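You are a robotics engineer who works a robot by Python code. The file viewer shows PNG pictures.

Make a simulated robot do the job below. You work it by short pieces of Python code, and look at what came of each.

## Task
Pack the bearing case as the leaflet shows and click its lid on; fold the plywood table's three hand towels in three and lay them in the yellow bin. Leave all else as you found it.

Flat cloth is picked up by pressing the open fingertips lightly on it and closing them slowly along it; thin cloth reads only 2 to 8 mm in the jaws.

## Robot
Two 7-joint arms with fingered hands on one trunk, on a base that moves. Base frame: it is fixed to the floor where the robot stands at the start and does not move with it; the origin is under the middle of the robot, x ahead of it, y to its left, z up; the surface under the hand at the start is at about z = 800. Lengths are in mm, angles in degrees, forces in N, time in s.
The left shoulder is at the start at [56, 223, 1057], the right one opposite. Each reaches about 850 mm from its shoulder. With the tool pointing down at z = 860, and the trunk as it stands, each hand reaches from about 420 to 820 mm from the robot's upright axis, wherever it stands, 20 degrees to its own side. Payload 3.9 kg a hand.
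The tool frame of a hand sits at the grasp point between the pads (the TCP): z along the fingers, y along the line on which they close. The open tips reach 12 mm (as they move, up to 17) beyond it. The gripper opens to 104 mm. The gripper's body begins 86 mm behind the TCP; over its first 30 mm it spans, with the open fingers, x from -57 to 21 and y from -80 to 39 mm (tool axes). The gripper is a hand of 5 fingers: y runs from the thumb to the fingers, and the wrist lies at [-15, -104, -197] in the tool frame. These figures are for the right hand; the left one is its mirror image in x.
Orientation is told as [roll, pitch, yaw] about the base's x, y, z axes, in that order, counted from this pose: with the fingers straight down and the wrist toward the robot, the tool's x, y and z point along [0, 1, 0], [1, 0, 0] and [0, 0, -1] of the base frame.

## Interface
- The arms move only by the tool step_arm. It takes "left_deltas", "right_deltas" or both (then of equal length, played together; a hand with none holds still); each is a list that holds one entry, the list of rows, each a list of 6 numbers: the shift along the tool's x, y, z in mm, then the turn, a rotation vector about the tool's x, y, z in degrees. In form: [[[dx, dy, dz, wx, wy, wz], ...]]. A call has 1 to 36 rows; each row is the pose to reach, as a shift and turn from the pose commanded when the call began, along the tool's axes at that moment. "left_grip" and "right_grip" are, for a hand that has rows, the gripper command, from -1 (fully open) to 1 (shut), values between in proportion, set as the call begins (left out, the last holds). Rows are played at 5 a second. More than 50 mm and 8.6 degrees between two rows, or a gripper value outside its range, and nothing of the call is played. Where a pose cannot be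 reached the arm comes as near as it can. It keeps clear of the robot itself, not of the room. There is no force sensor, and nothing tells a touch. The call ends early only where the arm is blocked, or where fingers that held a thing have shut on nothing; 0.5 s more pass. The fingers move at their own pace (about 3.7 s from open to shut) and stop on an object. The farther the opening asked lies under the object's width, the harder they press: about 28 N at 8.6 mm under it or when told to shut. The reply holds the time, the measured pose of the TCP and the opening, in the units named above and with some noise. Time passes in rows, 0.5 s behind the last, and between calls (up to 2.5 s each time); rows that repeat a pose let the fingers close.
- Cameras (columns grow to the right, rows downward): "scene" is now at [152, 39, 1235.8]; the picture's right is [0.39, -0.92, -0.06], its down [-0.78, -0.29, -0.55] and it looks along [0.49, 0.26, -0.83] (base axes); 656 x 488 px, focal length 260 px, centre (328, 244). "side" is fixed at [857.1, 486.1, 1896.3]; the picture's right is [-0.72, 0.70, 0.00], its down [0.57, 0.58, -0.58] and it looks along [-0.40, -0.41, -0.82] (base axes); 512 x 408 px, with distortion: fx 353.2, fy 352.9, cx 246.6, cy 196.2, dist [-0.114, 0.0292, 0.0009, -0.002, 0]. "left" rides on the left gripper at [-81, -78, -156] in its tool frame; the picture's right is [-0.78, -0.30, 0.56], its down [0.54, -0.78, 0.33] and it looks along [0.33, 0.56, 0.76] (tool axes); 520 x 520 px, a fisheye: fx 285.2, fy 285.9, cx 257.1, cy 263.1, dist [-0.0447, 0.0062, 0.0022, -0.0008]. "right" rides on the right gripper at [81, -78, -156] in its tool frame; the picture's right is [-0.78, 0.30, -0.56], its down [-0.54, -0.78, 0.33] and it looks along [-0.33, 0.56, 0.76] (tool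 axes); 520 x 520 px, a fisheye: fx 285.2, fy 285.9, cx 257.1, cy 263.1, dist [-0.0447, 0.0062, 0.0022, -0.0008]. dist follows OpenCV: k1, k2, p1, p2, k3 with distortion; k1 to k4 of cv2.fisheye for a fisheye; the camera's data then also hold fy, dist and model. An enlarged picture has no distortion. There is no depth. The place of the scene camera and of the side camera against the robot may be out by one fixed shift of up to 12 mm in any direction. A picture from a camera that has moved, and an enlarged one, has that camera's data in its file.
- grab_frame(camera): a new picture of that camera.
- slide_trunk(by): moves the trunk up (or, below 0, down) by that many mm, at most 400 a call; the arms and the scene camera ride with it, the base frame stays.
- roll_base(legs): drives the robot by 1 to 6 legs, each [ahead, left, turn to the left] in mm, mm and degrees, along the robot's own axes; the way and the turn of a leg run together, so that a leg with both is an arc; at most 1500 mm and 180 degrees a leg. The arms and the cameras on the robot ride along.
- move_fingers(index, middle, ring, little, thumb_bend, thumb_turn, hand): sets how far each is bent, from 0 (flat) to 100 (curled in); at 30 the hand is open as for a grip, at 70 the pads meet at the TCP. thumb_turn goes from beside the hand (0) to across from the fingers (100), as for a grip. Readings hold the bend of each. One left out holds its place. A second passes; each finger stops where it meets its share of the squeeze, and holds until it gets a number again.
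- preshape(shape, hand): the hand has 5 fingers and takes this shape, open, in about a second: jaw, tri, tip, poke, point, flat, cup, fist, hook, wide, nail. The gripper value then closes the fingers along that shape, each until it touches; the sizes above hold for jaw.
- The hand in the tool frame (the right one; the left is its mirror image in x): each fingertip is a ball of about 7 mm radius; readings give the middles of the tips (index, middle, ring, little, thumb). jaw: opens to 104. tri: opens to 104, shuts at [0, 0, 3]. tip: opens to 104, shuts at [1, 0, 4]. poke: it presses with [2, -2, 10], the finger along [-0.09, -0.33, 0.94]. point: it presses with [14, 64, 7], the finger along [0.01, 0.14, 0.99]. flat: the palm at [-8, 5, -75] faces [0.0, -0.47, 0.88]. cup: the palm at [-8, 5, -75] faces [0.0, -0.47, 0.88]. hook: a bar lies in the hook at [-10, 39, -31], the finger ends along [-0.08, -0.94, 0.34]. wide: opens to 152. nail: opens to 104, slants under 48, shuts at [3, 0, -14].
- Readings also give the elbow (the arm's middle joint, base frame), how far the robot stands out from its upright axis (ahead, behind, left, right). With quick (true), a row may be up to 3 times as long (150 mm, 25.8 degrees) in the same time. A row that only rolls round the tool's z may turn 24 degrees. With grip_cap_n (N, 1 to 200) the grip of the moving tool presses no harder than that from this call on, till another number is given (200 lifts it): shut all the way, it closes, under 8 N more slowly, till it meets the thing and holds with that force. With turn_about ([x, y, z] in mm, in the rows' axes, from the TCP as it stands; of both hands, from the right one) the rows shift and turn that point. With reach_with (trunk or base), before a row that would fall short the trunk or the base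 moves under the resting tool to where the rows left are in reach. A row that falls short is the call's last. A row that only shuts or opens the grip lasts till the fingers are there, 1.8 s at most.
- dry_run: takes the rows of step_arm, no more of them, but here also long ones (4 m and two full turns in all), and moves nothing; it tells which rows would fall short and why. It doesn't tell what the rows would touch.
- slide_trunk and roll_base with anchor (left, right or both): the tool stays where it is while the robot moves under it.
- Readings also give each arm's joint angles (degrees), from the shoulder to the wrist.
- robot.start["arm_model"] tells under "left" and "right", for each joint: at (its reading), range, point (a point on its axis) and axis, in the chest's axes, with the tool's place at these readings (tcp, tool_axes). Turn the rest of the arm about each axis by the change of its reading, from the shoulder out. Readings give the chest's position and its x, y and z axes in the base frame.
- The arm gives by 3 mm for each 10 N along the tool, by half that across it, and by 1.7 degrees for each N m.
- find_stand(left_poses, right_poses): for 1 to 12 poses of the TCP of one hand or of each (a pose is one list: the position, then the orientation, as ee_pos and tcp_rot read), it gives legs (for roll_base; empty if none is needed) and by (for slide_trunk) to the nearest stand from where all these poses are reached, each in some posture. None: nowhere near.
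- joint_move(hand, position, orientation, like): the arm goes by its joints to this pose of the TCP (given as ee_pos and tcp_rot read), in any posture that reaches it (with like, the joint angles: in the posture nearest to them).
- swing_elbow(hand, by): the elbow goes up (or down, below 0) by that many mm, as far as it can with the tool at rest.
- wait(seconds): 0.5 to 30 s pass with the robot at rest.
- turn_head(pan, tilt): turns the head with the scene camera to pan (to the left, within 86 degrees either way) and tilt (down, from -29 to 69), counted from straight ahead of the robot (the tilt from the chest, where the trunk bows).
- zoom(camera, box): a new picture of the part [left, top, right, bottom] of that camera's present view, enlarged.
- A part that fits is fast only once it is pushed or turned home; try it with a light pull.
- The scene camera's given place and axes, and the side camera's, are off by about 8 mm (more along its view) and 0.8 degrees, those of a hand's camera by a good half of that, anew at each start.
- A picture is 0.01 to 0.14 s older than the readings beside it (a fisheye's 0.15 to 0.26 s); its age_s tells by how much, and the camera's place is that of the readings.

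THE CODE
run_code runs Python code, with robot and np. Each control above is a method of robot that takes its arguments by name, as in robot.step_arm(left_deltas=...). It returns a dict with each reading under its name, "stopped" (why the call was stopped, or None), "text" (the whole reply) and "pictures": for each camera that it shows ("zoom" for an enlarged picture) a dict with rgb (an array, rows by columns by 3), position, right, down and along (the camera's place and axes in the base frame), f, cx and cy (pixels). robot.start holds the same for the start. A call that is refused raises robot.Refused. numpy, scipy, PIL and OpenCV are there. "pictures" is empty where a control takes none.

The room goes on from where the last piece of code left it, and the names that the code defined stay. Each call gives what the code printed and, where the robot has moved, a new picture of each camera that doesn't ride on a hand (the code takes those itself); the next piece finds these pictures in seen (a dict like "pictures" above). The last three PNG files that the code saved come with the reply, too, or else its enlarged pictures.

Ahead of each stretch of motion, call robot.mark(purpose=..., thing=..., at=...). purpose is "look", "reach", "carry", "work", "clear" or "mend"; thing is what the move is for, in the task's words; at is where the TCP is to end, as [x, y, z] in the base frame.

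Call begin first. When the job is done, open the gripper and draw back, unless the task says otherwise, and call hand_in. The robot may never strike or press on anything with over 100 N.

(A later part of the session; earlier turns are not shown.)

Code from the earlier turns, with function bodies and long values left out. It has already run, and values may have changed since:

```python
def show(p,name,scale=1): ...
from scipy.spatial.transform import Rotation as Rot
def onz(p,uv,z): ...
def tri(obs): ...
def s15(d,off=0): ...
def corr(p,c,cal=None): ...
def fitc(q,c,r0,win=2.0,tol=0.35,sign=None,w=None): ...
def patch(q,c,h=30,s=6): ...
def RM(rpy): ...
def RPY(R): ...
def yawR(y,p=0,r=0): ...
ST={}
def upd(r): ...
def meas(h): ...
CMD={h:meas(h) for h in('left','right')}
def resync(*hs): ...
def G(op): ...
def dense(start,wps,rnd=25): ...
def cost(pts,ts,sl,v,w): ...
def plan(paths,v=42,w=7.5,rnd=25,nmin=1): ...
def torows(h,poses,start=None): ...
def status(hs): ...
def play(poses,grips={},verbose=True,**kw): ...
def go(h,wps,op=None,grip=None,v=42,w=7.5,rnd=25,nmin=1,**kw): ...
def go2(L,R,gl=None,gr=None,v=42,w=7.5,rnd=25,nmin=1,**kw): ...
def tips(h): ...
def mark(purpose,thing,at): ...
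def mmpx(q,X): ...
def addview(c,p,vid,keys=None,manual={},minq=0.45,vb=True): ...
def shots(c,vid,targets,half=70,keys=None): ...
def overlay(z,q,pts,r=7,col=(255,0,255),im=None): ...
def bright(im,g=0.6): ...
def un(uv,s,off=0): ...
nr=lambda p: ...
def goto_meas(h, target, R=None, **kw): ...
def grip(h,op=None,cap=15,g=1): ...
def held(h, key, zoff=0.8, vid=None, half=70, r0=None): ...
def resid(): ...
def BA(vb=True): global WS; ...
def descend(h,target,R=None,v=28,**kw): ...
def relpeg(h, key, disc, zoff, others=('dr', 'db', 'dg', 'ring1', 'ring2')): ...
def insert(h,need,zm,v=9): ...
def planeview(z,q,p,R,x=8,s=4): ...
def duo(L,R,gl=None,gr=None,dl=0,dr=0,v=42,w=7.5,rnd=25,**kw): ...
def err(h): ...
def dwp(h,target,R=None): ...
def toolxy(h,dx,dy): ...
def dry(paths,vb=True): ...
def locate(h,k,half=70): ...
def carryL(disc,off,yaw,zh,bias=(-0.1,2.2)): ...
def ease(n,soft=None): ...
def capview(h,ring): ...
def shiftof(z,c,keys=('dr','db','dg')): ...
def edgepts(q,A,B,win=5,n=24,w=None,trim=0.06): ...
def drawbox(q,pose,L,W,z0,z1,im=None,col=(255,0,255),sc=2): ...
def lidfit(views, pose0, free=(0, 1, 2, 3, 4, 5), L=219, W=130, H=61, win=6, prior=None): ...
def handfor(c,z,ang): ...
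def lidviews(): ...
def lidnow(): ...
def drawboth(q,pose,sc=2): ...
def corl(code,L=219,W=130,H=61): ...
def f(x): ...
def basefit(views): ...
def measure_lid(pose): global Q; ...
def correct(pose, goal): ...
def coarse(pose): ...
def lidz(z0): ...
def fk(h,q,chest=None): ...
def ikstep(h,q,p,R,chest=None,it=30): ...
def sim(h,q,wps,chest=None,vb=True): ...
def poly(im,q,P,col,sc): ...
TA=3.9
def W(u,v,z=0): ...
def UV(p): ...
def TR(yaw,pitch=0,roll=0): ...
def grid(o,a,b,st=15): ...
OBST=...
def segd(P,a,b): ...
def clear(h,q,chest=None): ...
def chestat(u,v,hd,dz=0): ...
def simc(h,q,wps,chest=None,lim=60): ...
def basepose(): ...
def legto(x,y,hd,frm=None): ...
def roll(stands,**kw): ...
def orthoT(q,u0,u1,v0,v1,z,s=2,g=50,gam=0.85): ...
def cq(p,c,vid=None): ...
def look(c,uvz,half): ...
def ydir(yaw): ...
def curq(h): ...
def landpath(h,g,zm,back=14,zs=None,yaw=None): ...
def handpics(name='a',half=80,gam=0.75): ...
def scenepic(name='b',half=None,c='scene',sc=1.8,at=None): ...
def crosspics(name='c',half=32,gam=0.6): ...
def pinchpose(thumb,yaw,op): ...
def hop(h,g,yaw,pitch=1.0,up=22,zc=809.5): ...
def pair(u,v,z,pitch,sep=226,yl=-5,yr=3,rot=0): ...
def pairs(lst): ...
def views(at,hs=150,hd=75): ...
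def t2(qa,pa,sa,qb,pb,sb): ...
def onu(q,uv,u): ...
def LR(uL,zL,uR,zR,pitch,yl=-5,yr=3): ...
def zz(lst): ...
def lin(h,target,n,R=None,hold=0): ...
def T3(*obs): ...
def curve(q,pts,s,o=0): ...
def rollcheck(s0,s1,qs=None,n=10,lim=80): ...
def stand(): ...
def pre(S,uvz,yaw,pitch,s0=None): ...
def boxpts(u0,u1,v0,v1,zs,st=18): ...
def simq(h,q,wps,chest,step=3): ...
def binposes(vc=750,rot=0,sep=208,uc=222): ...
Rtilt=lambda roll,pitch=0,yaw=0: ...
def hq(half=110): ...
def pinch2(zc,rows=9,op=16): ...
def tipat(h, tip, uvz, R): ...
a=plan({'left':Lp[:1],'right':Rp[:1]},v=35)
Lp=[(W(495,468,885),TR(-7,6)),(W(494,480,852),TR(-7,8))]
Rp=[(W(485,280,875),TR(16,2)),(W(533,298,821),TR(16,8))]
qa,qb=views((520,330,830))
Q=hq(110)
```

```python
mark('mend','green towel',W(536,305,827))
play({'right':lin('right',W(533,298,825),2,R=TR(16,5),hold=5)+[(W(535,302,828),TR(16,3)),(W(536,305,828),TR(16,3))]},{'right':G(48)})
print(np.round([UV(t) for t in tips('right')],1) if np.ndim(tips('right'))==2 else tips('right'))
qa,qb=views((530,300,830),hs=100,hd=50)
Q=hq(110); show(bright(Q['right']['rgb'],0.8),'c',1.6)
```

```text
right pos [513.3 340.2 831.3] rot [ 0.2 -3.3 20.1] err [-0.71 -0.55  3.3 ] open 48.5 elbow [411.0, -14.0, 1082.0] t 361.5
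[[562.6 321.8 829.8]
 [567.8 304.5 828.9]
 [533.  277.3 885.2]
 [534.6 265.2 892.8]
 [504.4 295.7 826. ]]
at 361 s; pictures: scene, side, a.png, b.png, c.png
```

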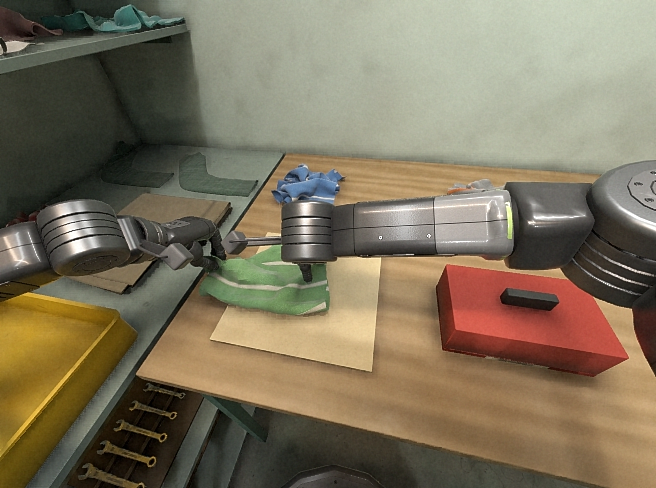

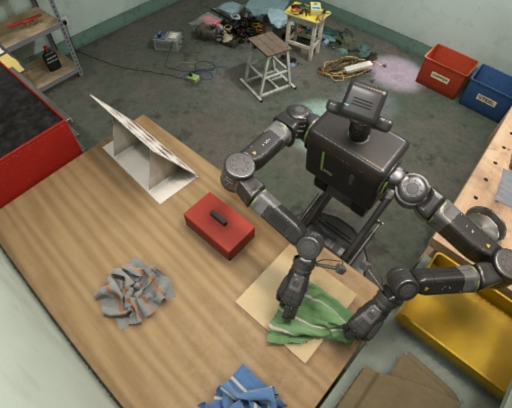

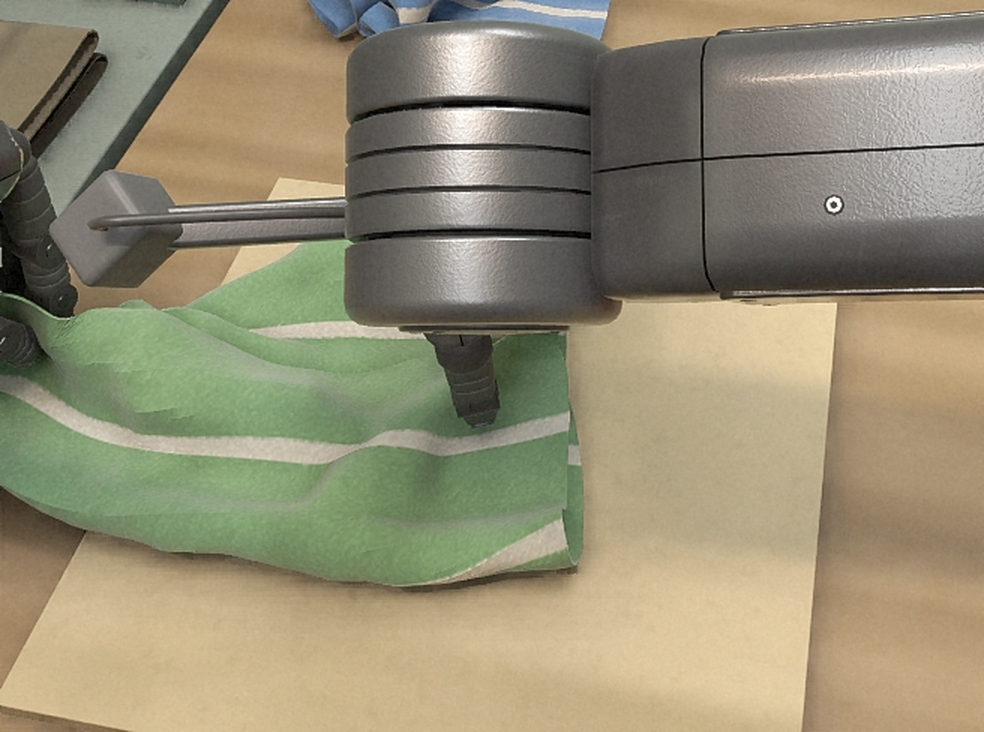

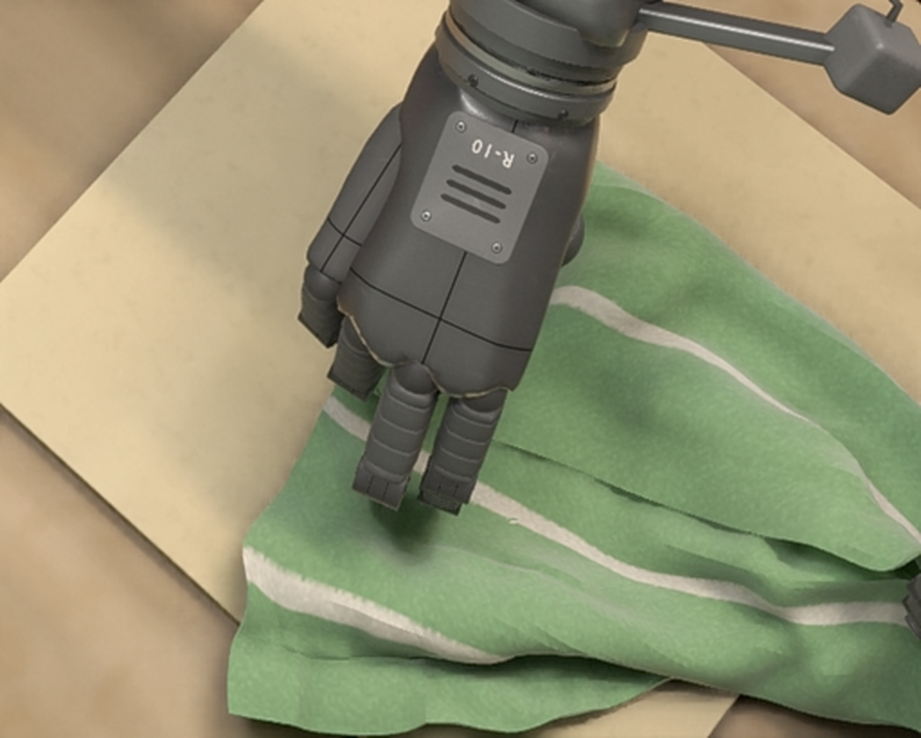

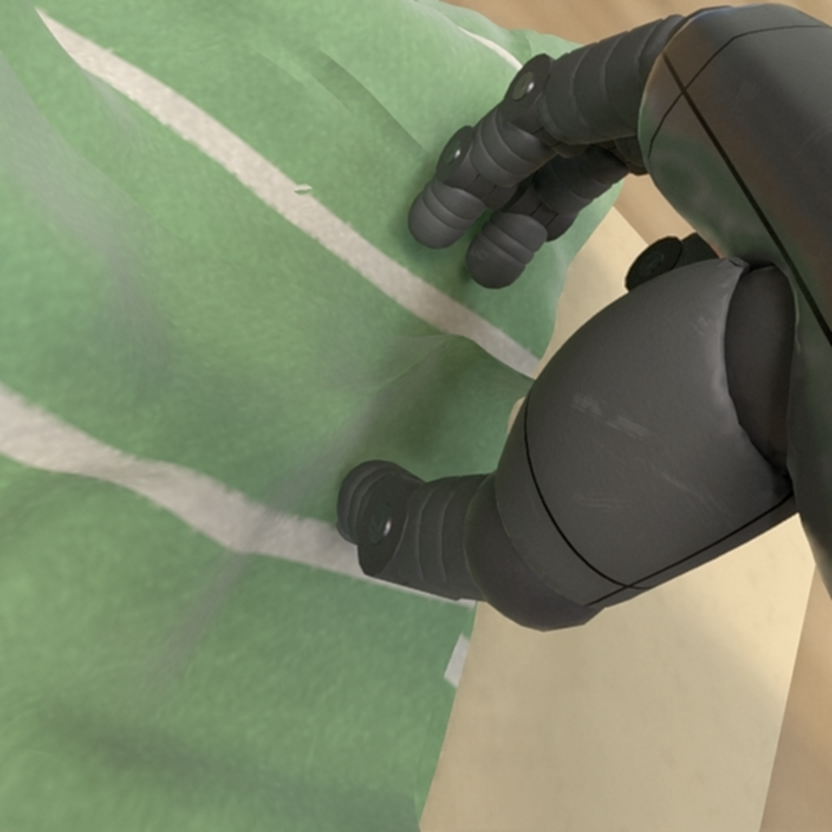

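```python
mark('mend','green towel',W(536,305,814))
play({'right':lin('right',W(536,305,813.5),3,R=TR(16,0),hold=1)})
print(np.round([UV(t) for t in tips('right')],1))
play({'right':[CMD['right']]*9},{'right':G(16)},verbose=False,grip_cap_n=7)
play({'right':[CMD['right']]*5},{'right':1},grip_cap_n=20)
print(np.round([UV(t) for t in tips('right')],1), ST['left_opening'] if 'left_opening' in ST else '')
qa,qb=views((530,300,830),hs=100,hd=50)
Q=hq(110); show(bright(Q['right']['rgb'],0.8),'c',1.6)
```

```text
right pos [513.2 340.5 820.5] rot [ 0.2  0.  20.1] err [-0.81 -0.25  7.  ] open 48.8 elbow [411.0, -10.0, 1076.0] t 362.5
[[562.4 322.1 817.2]
 [567.6 304.8 816.3]
 [535.9 278.5 874.9]
 [538.  266.5 882.6]
 [504.6 295.1 817.3]]
right pos [513.8 340.2 819.6] rot [ 0.1 -0.3 20.1] err [-0.21 -0.55  6.1 ] open 3.7 elbow [411.0, -10.0, 1076.0] t 367.5
[[538.3 315.5 816.5]
 [541.9 300.  817.3]
 [538.4 278.7 885.6]
 [540.9 267.5 891.1]
 [528.5 305.1 818.9]] 0.0
at 368 s; pictures: scene, side, a.png, b.png, c.png
```

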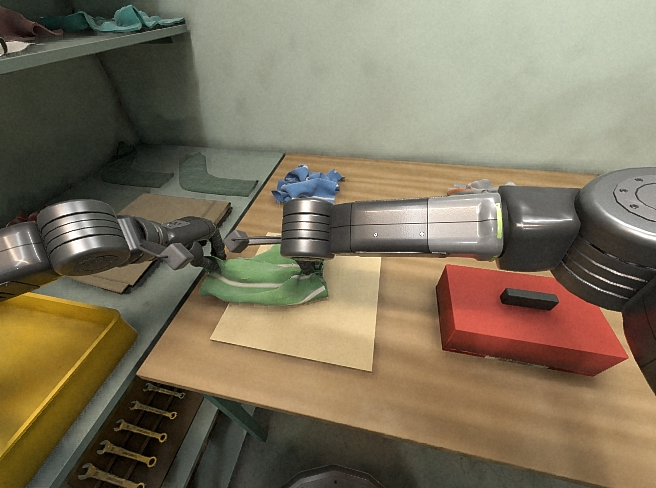

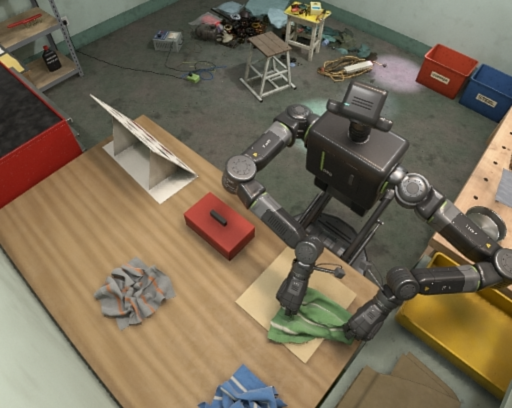

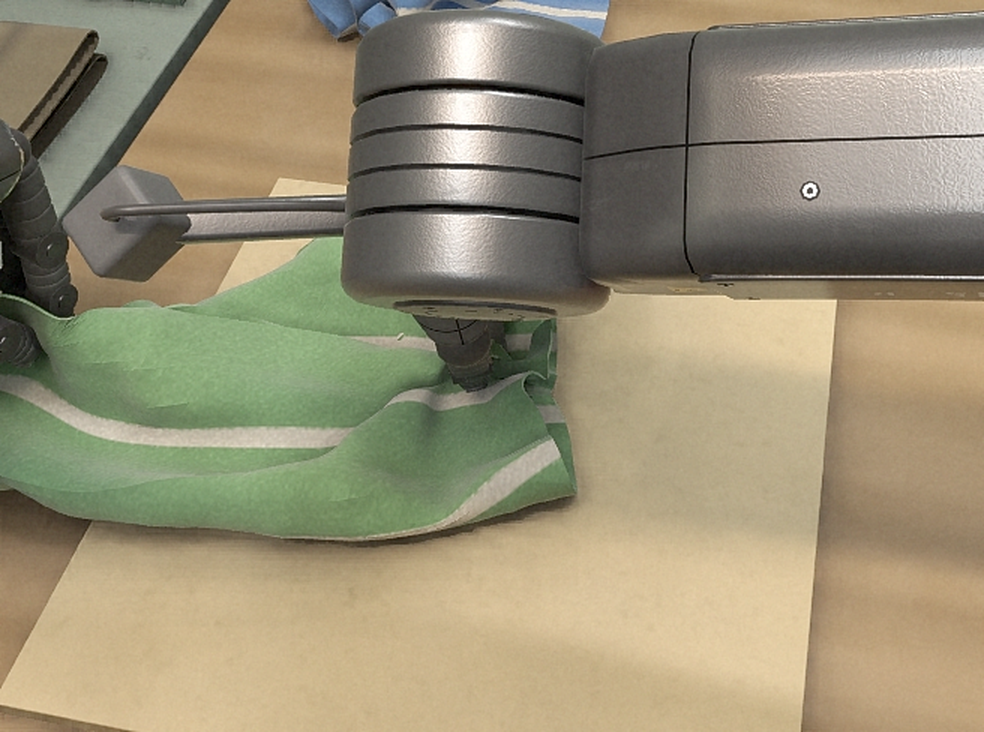

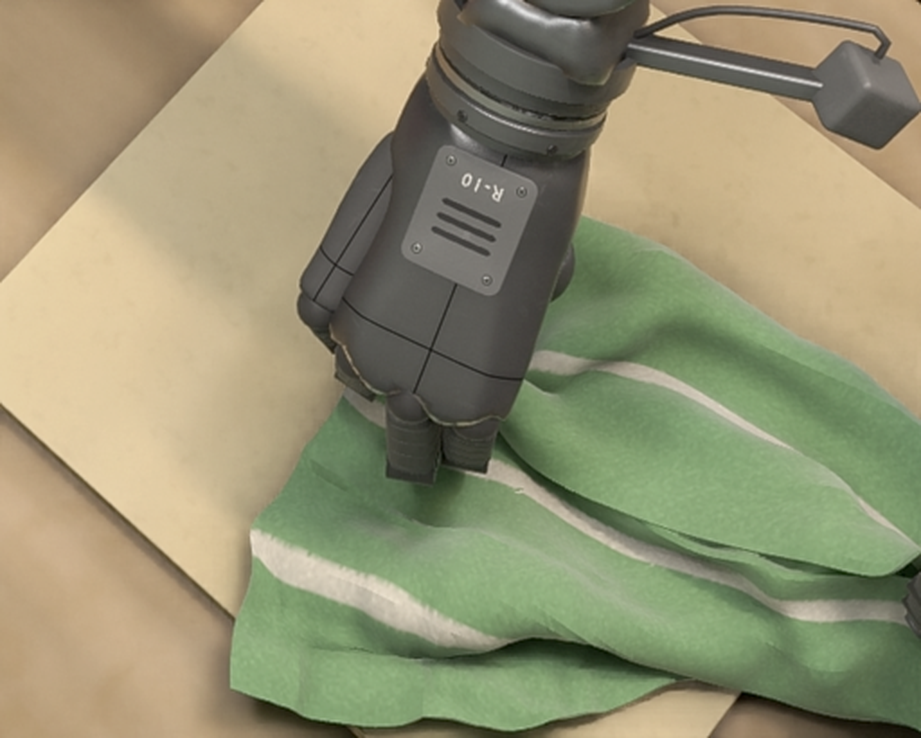

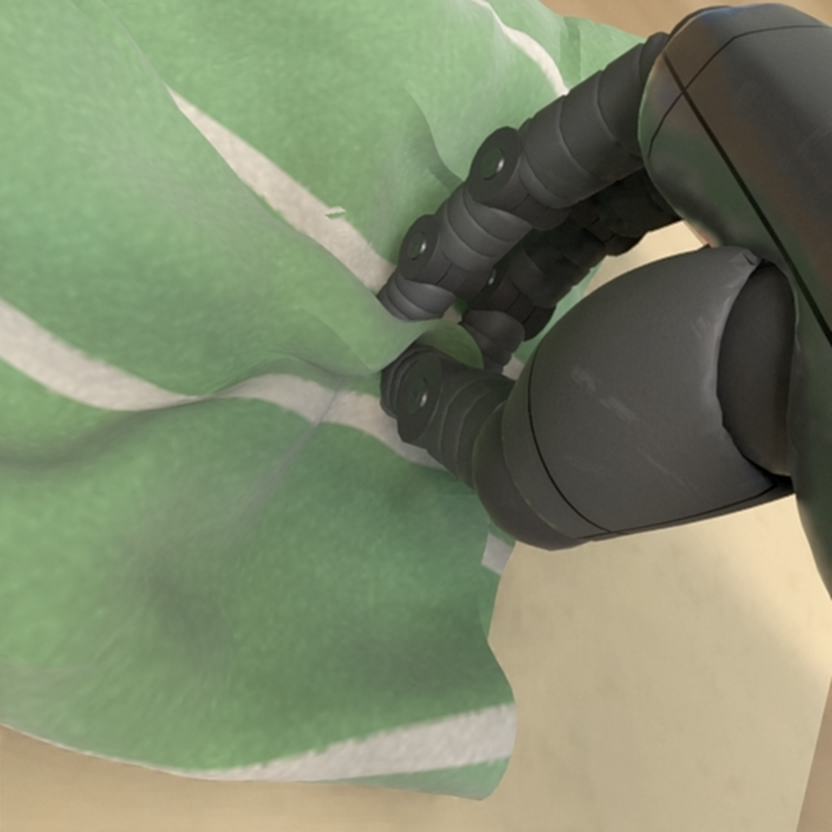

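```python
mark('carry','green towel',W(510,290,975))
Lp=[(W(497,482,900),TR(-9,8)),(W(510,484,975),TR(-11,8))]
Rp=[(W(534,303,860),TR(15,3)),(W(510,289,973),TR(13,8))]
go2(Lp,Rp,v=32)
qa,qb=views((510,385,900))
Q=hq(130); show(np.hstack([bright(Q['left']['rgb'],0.8),bright(Q['right']['rgb'],0.8)]),'c',1.3)
```

```text
left pos [473.3 514.9 975.8] rot [-0.1 -7.8 -7. ] err [-2.6  -2.67  0.8 ] open 0.0 elbow [119.0, 713.0, 1049.0] t 370.1
right pos [486.9 322.6 976.3] rot [ 0.  -8.2 17.1] err [-2.26 -0.42  3.3 ] open 0.0 elbow [395.0, -35.0, 1167.0] t 370.1
at 371 s; pictures: scene, side, a.png, b.png, c.png
```

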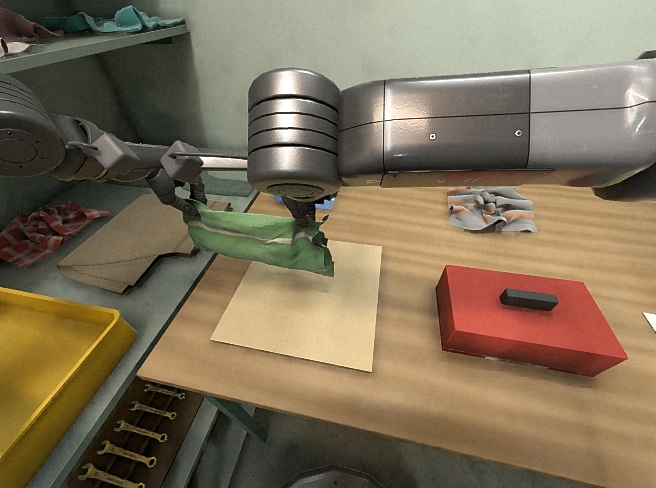

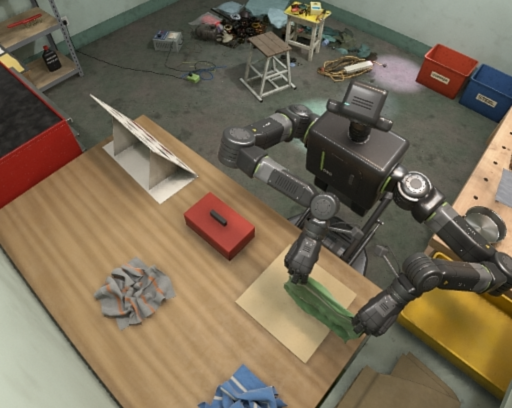

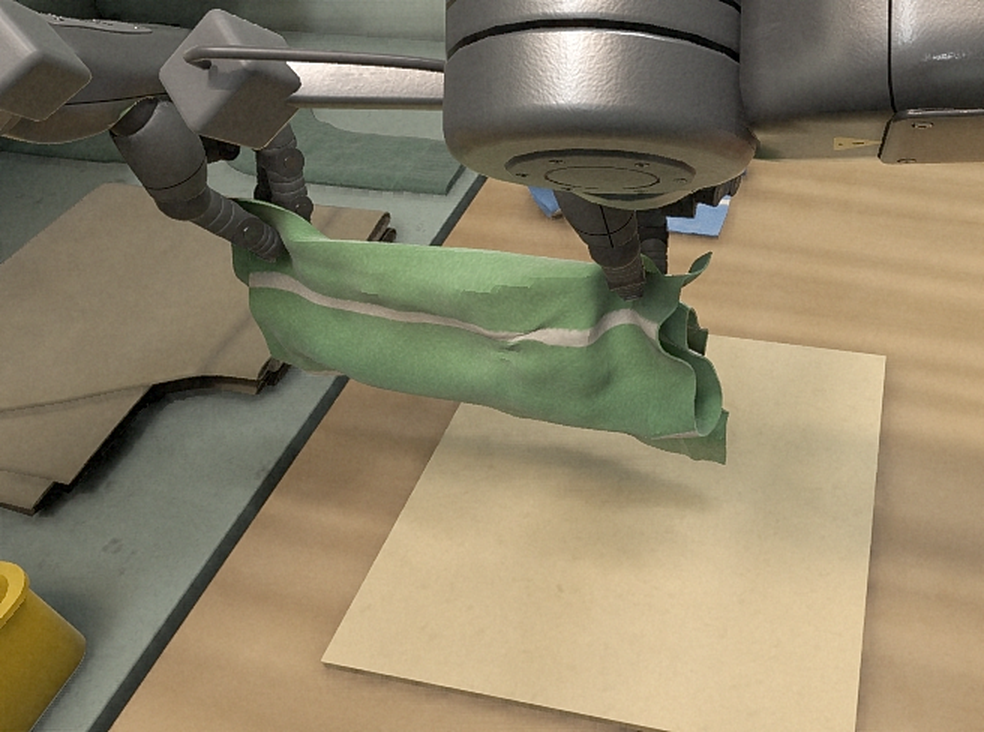

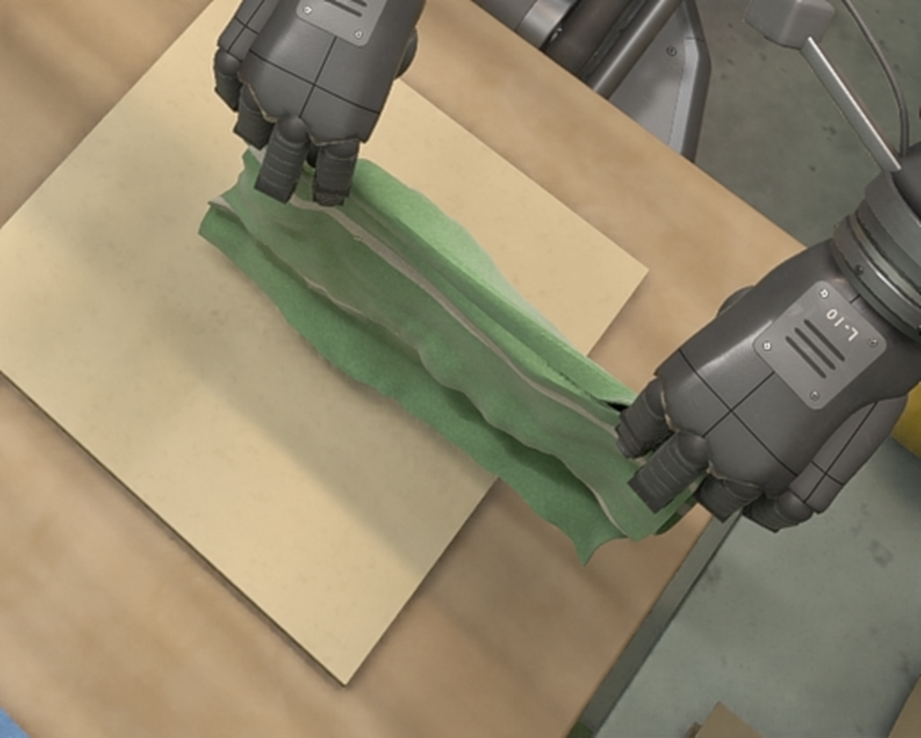

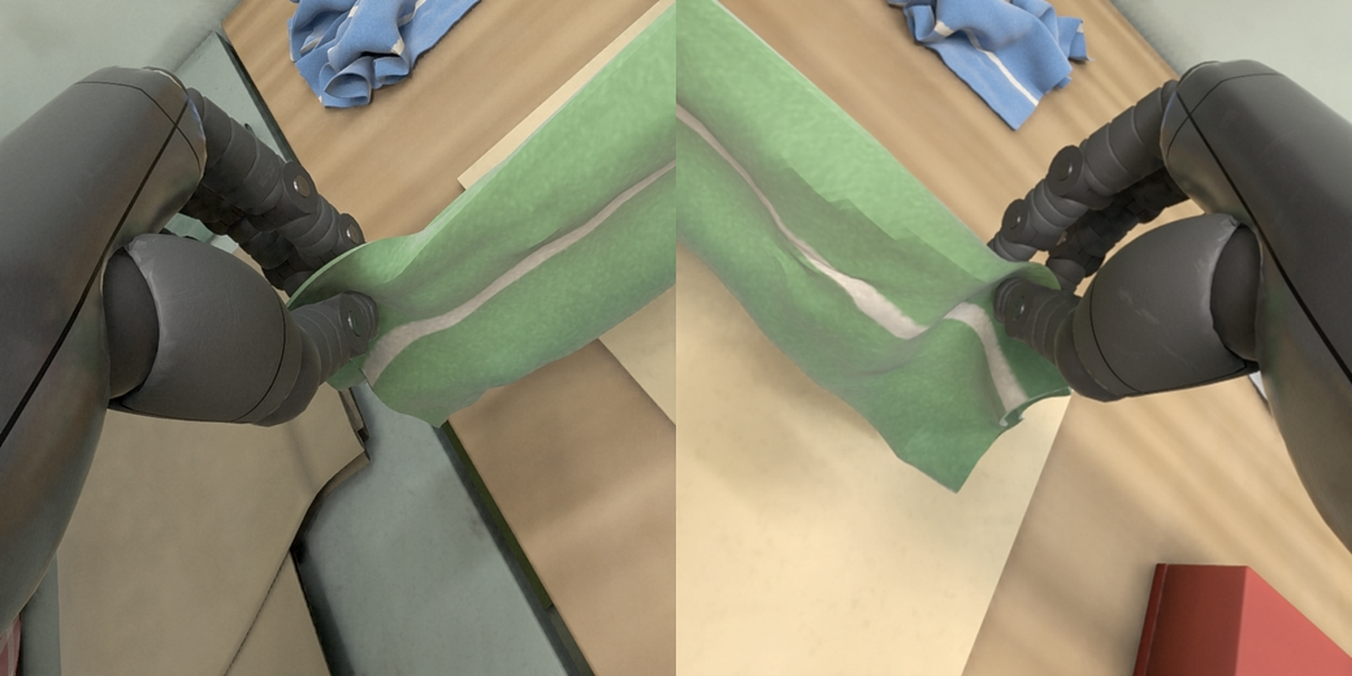

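```python
print('hang bottom'); 
S=(160,220,90); s0=stand()
def prepair(S,u,v,z,pitch,sep,yl,yr,s0=None):
    return pre(S,(u-sep/2,v,z),90+yl,pitch,s0),pre(S,(u+sep/2,v,z),90+yr,pitch,s0)
Lq,Rq=prepair(S,220,700,1020,22,195,-11,13)
print(UV(Lq[0]),UV(Rq[0]))
qL=simc('left',curq('left'),[Lq],lim=80); qR=simc('right',curq('right'),[Rq],lim=80)
rollcheck(s0,S,{'left':qL,'right':qR},n=14,lim=90)
L2,R2=pairs([(220,790,965,33,195,-11,13,90),(220,955,945,38,195,-11,13,90),(220,860,850,33,195,-11,13,90),(220,838,843,33,195,-11,13,90)])
simc('left',qL,L2,chest=chestat(*S)); simc('right',qR,R2,chest=chestat(*S));
```

```text
hang bottom
[ 505.97  193.4  1020.  ] [ 503.93   -1.59 1020.  ]
l [ 506.  193. 1020.] err 0/0 0 elb [ 387.  523. 1059.] q [  98   29  -65  129   44 -101   74] {'shelf': (64, 'elbow')}
r [ 504.   -2. 1020.] err 0/0 0 elb [ 245. -338. 1126.] q [ 122   61  -90  135 -122   70 -110] {}
left [ 127.  697. 1020.] {'shelf': (54, 'elbow'), 'items': (50, 'elbow')}
right [ 322.  697. 1020.] {'leaflet': (40, 'elbow'), 'shelf': (75, 'palm')}
l [123. 790. 965.] err 0/0 0 elb [-222.  559. 1008.] q [ 88  33 -74 120  20 -80  73] {'bench2': (58, 'elbow'), 'items': (-2, 'elbow')}
l [122. 955. 945.] err 0/0 0 elb [-174.  580.  999.] q [ 87  23 -76  83  14 -51  67] {'shelf': (55, 'wrist'), 'bin': (51, 'thumb'), 'bench2': (49, 'elbow'), 'items': (-10, 'elbow')}
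l [122. 860. 850.] err 0/0 0 elb [-207.  550.  948.] q [ 77  30 -79 102   6 -62  75] {'bin': (3, 'cuff'), 'bench2': (-2, 'elbow'), 'items': (-55, 'elbow')}
l [123. 838. 843.] err 0/0 0 elb [-213.  544.  941.] q [ 75  31 -80 107   3 -65  76] {'bin': (-4, 'cuff'), 'bench2': (-7, 'elbow'), 'items': (-66, 'elbow')}
r [318. 790. 965.] err 0/0 0 elb [ 649.  471. 1080.] q [ 107   57  -96  125 -153   57 -102] {}
r [318. 955. 945.] err 0/0 0 elb [ 584.  539. 1060.] q [ 101   41  -96   88 -159   35 -104] {'shelf': (58, 'wrist'), 'bin': (46, 'thumb')}
r [317. 860. 850.] err 28/28 3 elb [528. 438. 808.] q [  38   27  -23  107 -163   56 -157] {'bin': (-13, 'palm')}
r [318. 838. 843.] err 54/4 1 elb [543. 438. 817.] q [  40   31  -27  111 -163   56 -153] {'bin': (-23, 'palm')}
at 371 s; pictures: none, as the robot has not moved
```

```python
a=look('side',(0,160,700),110); show(bright(a['rgb'],0.7),'a',1.8)
b=look('side',(0,650,850),120); show(bright(b['rgb'],0.8),'b',1.8)
for o,P in OBST.items():
    U=np.array([UV(p) for p in P[::max(1,len(P)//400)]]); print(o,len(P),U.min(0).round(),U.max(0).round())
```

```text
leaflet 630 [ 360. -722.  805.] [ 490. -298. 1068.]
case 178 [ 417. -174.  875.] [547.  44. 899.]
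shelf 839 [  68.  776. 1130.] [1060. 1000. 1210.]
wall 1050 [1085. -400.  805.] [1085.  800. 1505.]
bin 546 [ 78. 560. 877.] [351. 993. 877.]
bench2 528 [-600.  500.  880.] [  56. 1090.  880.]
items 306 [-330.  540.  930.] [  -5. 1040. 1060.]
at 371 s; pictures: a.png, b.png
```

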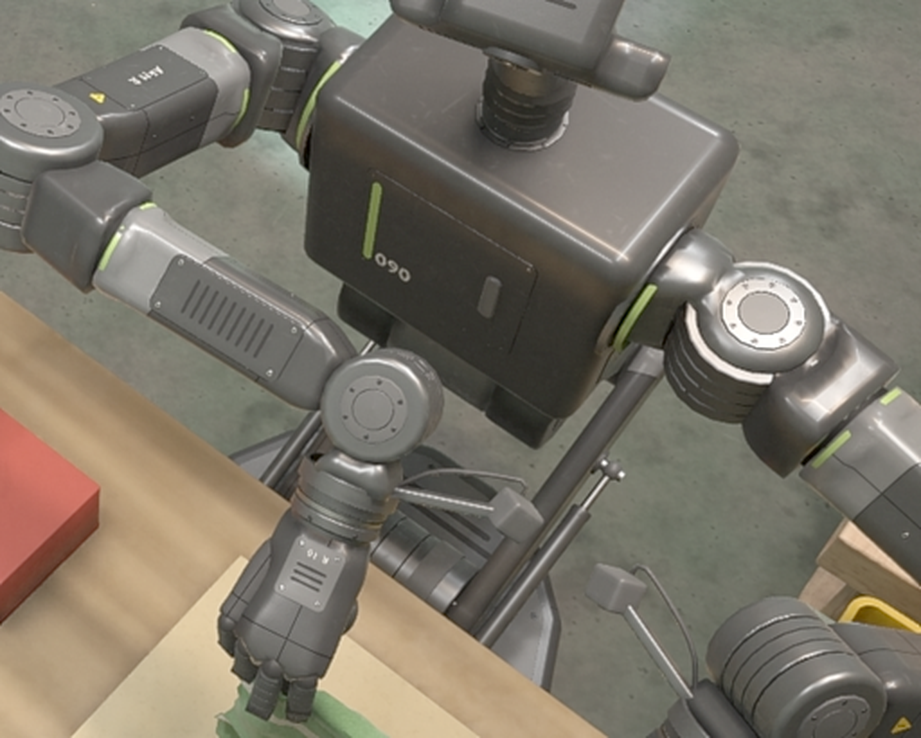

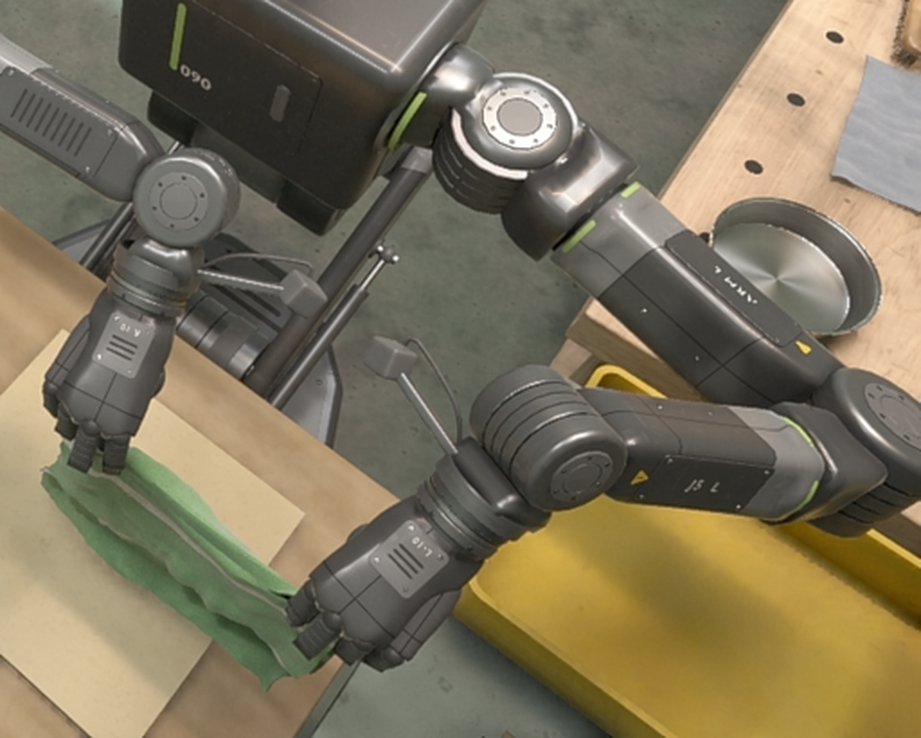

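```python
import itertools,time
def preq(S,dz,u,v,z,pitch,sep,yl,yr):
    Lq,Rq=prepair(S,u,v,z-dz,pitch,sep,yl,yr)
    out={}
    for h,w in(('left',Lq),('right',Rq)):
        qs,em,qm,wo=simq(h,curq(h),[w],None); out[h]=(qs[-1],em,qm)
    return out
def evalS(S,dz,v1,sep=195,yl=-11,yr=13,pe=18,ze=843,v0=690,pm=36):
    o=preq(S,dz,220,v0,1020,22,sep,yl,yr)
    L2,R2=pairs([(220,max(v0+60,v1-50),965,32,sep,yl,yr,90),(220,v1+117,942,pm,sep,yl,yr,90),(220,v1+22,ze+7,pe+2,sep,yl,yr,90),(220,v1,ze,pe,sep,yl,yr,90)])
    res={}
    for h,w in(('left',L2),('right',R2)):
        qs,em,qm,wo=simq(h,o[h][0],w,chestat(*S,dz)); res[h]=(round(max(em,o[h][1])),round(min(qm,o[h][2])),{k:c for k,c in wo.items() if c[0]<40},UV(fk(h,qs[-1],chestat(*S,dz))[2][3]).round())
    return res
t=time.time()
for S in [(150,140,90),(150,200,90),(170,140,78),(170,200,78),(120,160,78),(130,160,100)]:
    for dz in (0,120):
        r=evalS(S,dz,838); print(S,dz,r['left'],'\n      ',r['right'])
print(time.time()-t)
```

```text
(150, 140, 90) 0 (0, 18, {'bin': (5, 'palm'), 'bench2': (22, 'palm'), 'items': (-17, 'elbow')}, array([-165.,  502.,  977.])) 
       (0, 16, {'bin': (2, 'palm')}, array([ 566.,  464., 1063.]))
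(150, 140, 90) 120 (0, 15, {'bin': (5, 'palm'), 'bench2': (22, 'palm'), 'items': (31, 'fore')}, array([-149.,  487., 1043.])) 
       (0, 1, {'bin': (2, 'palm')}, array([520., 423., 987.]))
(150, 200, 90) 0 (0, 13, {'bin': (5, 'palm'), 'bench2': (22, 'palm'), 'items': (-31, 'elbow')}, array([-195.,  551.,  977.])) 
       (0, 11, {'bin': (2, 'palm')}, array([ 598.,  498., 1060.]))
(150, 200, 90) 120 (0, 9, {'bin': (5, 'palm'), 'bench2': (22, 'palm'), 'items': (28, 'fore')}, array([-183.,  533., 1039.])) 
       (30, 1, {'bin': (2, 'palm')}, array([486., 419., 913.]))
(170, 140, 78) 0 (0, 16, {'bin': (5, 'palm'), 'bench2': (22, 'palm'), 'items': (-32, 'elbow')}, array([-180.,  524.,  973.])) 
       (0, 18, {'bin': (2, 'palm')}, array([ 539.,  447., 1075.]))
(170, 140, 78) 120 (0, 12, {'bin': (5, 'palm'), 'bench2': (22, 'palm'), 'items': (31, 'fore')}, array([-168.,  512., 1045.])) 
       (2, 1, {'bin': (2, 'palm')}, array([ 524.,  434., 1068.]))
(170, 200, 78) 0 (0, 7, {'bin': (5, 'palm'), 'bench2': (22, 'palm'), 'items': (-32, 'elbow')}, array([-204.,  572.,  976.])) 
       (0, 14, {'bin': (2, 'palm')}, array([ 585.,  482., 1060.]))
(170, 200, 78) 120 (0, 2, {'bin': (5, 'palm'), 'bench2': (22, 'palm'), 'items': (29, 'fore')}, array([-194.,  557., 1045.])) 
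       (63, 1, {'bin': (2, 'palm')}, array([495., 416., 939.]))
(120, 160, 78) 0 (0, 12, {'bin': (5, 'palm'), 'bench2': (22, 'palm'), 'items': (-31, 'elbow')}, array([-198.,  559.,  977.])) 
       (0, 20, {'bin': (2, 'palm')}, array([ 535.,  441., 1066.]))
(120, 160, 78) 120 (0, 11, {'bin': (5, 'palm'), 'bench2': (22, 'palm'), 'items': (29, 'fore')}, array([-188.,  544., 1044.])) 
       (0, 2, {'bin': (2, 'palm')}, array([ 519.,  437., 1086.]))
(130, 160, 100) 0 (0, 15, {'bin': (5, 'palm'), 'bench2': (22, 'palm'), 'items': (-5, 'elbow')}, array([-158.,  493.,  985.])) 
       (0, 10, {'bin': (2, 'palm')}, array([ 581.,  480., 1064.]))
(130, 160, 100) 120 (0, 11, {'bin': (5, 'palm'), 'bench2': (22, 'palm'), 'items': (34, 'fore')}, array([-139.,  477., 1047.])) 
       (0, 2, {'bin': (2, 'palm')}, array([533., 432., 976.]))
1.054051160812378
at 371 s; pictures: none, as the robot has not moved
```

```python
def trunk(by):
    e={h:(meas(h)[1].T@err(h),meas(h)[1].T@CMD[h][1]) for h in CMD}
    r=upd(robot.slide_trunk(by=by))
    for h in CMD: p,R=meas(h); CMD[h]=(p-R@e[h][0],R@e[h][1])
    print('trunk',r['stopped'],ST['chest position'],ST['chest axes'][0],ST['trunk travel left (down, up)']); status(CMD); return r
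S=(150,150,90)
mark('carry','green towel',W(220,840,840))
trunk(100)
Lq,Rq=prepair(S,220,670,1045,22,195,-11,13)
print(UV(Lq[0]),UV(Rq[0]))
print(dry({'left':[Lq],'right':[Rq]},vb=False))
```

```text
trunk None [3.4, 166.2, 1164.6] [0.9972, 0.057, -0.0482] [-279.0, 112.0]
left pos [ 473.9  515.  1074.1] rot [-0.1 -8.1 -7. ] err [-2.6  -2.67  0.79] open 0.0 elbow [127.0, 697.0, 1111.0] t 372.9
right pos [ 487.7  322.5 1075.7] rot [-0.1 -8.1 17.2] err [-2.26 -0.41  3.3 ] open 0.0 elbow [361.0, -36.0, 1279.0] t 372.9
[ 545.86  182.98 1045.  ] [ 543.82  -12.01 1045.  ]
every row is in reach
left fingertips at the last pose, as now bent (base frame): [[534.0, 208.0, 1045.0], [533.0, 227.0, 1046.0], [504.0, 246.0, 1107.0], [503.0, 258.0, 1112.0], [523.0, 217.0, 1043.0]]
right fingertips at the last pose, as now bent (base frame): [[544.0, 36.0, 1046.0], [548.0, 15.0, 1046.0], [521.0, -9.0, 1107.0], [522.0, -21.0, 1111.0], [536.0, 24.0, 1043.0]]
at 373 s; pictures: scene, side
```

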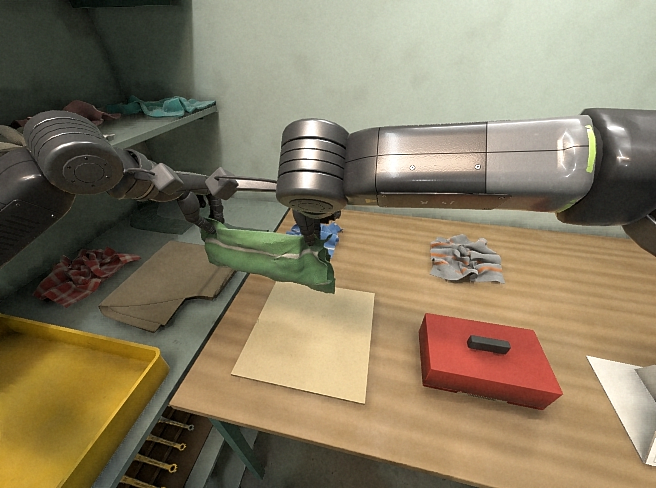

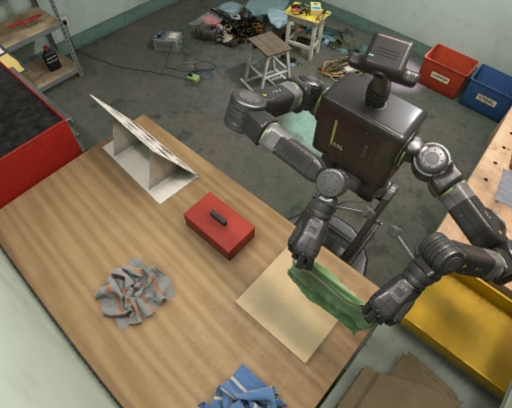

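```python
def chestrel():
    b=basepose(); Rz=Rot.from_euler('z',b[2],degrees=True).as_matrix()
    return Rz.T@(np.array(ST['chest position'])-[b[0],b[1],0]),Rz.T@np.array(ST['chest axes']).T
def chestat(u,v,hd,dz=0):
    Rz=Rot.from_euler('z',hd+TA,degrees=True).as_matrix(); c,A=chestrel()
    return W(u,v)+Rz@(c+[0,0,dz]),Rz@A
print(chestrel(), W(0,0))
s0=stand()
qL=simc('left',curq('left'),[Lq],lim=80); qR=simc('right',curq('right'),[Rq],lim=80)
rollcheck(s0,S,{'left':qL,'right':qR},n=14,lim=90)
L2,R2=pairs([(220,780,968,32,195,-11,13,90),(220,955,942,36,195,-11,13,90),(220,860,848,20,195,-11,13,90),(220,838,840,18,195,-11,13,90)])
simc('left',qL,L2,chest=chestat(*S)); simc('right',qR,R2,chest=chestat(*S));
```

```text
(array([ -10.96,    4.54, 1164.6 ]), array([[ 1.  ,  0.  ,  0.05],
       [-0.  ,  1.  ,  0.  ],
       [-0.05, -0.  ,  1.  ]])) [0. 0. 0.]
l [ 546.  183. 1045.] err 0/0 0 elb [ 343.  498. 1049.] q [ 69  24 -59 118  23 -92  58] {'shelf': (42, 'elbow')}
r [ 544.  -12. 1045.] err 0/0 0 elb [ 234. -327. 1218.] q [ 111   57 -106  125 -138   55 -106] {}
left [ 122.  670. 1045.] {'shelf': (88, 'palm'), 'items': (40, 'elbow')}
right [ 317.  670. 1045.] {}
l [123. 780. 968.] err 0/0 0 elb [-186.  448. 1011.] q [ 62  23 -64  97   6 -63  60] {'items': (46, 'elbow')}
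l [122. 955. 942.] err 0/0 0 elb [ -66.  491. 1063.] q [ 73   2 -65  35   8 -24  54] {'shelf': (50, 'wrist'), 'bin': (49, 'thumb'), 'items': (42, 'elbow')}
l [122. 860. 848.] err 0/0 0 elb [-119.  469. 1016.] q [ 65  11 -68  59  18 -44  51] {'shelf': (56, 'wrist'), 'bin': (9, 'palm'), 'bench2': (23, 'palm'), 'items': (21, 'fore')}
l [123. 838. 840.] err 0/0 0 elb [-130.  463. 1009.] q [ 63  13 -68  65  18 -48  52] {'bin': (2, 'palm'), 'bench2': (20, 'palm'), 'items': (16, 'fore')}
r [318. 780. 968.] err 0/0 0 elb [ 602.  394. 1076.] q [  69   48  -74  103 -162   44 -116] {}
r [318. 955. 942.] err 0/0 0 elb [ 475.  481. 1090.] q [  79   22  -84   45 -148   13 -129] {'shelf': (54, 'wrist'), 'bin': (44, 'thumb')}
r [317. 860. 848.] err 0/0 0 elb [ 525.  453. 1072.] q [  74   32  -88   66 -145   29 -128] {'shelf': (58, 'wrist'), 'bin': (2, 'thumb')}
r [318. 838. 840.] err 0/0 0 elb [ 537.  445. 1070.] q [  73   34  -88   72 -146   32 -126] {'bin': (-1, 'palm')}
at 373 s; pictures: none, as the robot has not moved
```

```python
S=(150,165,90)
Lq,Rq=prepair(S,220,670,1045,22,195,-11,13)
go2([Lq],[Rq],v=40)
rollcheck(stand(),S,n=14,lim=90)
```

```text
left pos [ 514.5  213.8 1047.9] rot [  0.3 -21.7  -8. ] err [-2.68 -5.02  2.9 ] open 0.0 elbow [310.0, 518.0, 1053.0] t 375.6
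right pos [ 526.5   21.7 1047.2] rot [  0.3 -22.2  16.4] err [-1.9  -2.45  2.2 ] open 0.0 elbow [246.0, -318.0, 1217.0] t 375.6
left [ 129.  667. 1049.] {'items': (43, 'elbow')}
right [ 322.  668. 1048.] {}
at 376 s; pictures: scene, side
```

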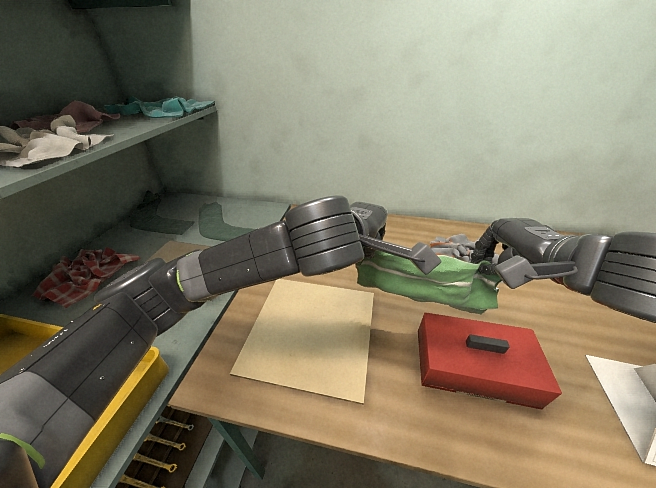

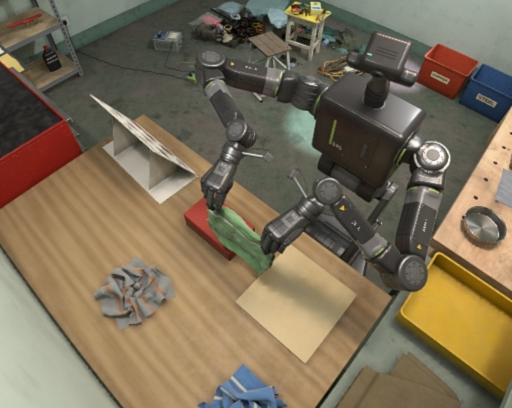

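```python
roll([S])
qa,qb=views((220,700,900),hs=170,hd=90)
```

```text
legs [[101.5, -94.1, 90.6]] -> [146.7 178.1  92.4] uv [158.47 167.71   0.  ] stopped None
left pos [  99.4  671.7 1047.6] rot [  0.2 -21.7  81.3] err [ 4.98 -2.74  2.91] open 0.0 elbow [-208.0, 470.0, 1053.0] t 380.4
right pos [ 292.1  682.  1046.7] rot [  0.3 -22.2 105.7] err [ 2.42 -1.93  2.2 ] open 0.0 elbow [629.0, 397.0, 1217.0] t 380.4
at 381 s; pictures: scene, side, a.png, b.png
```

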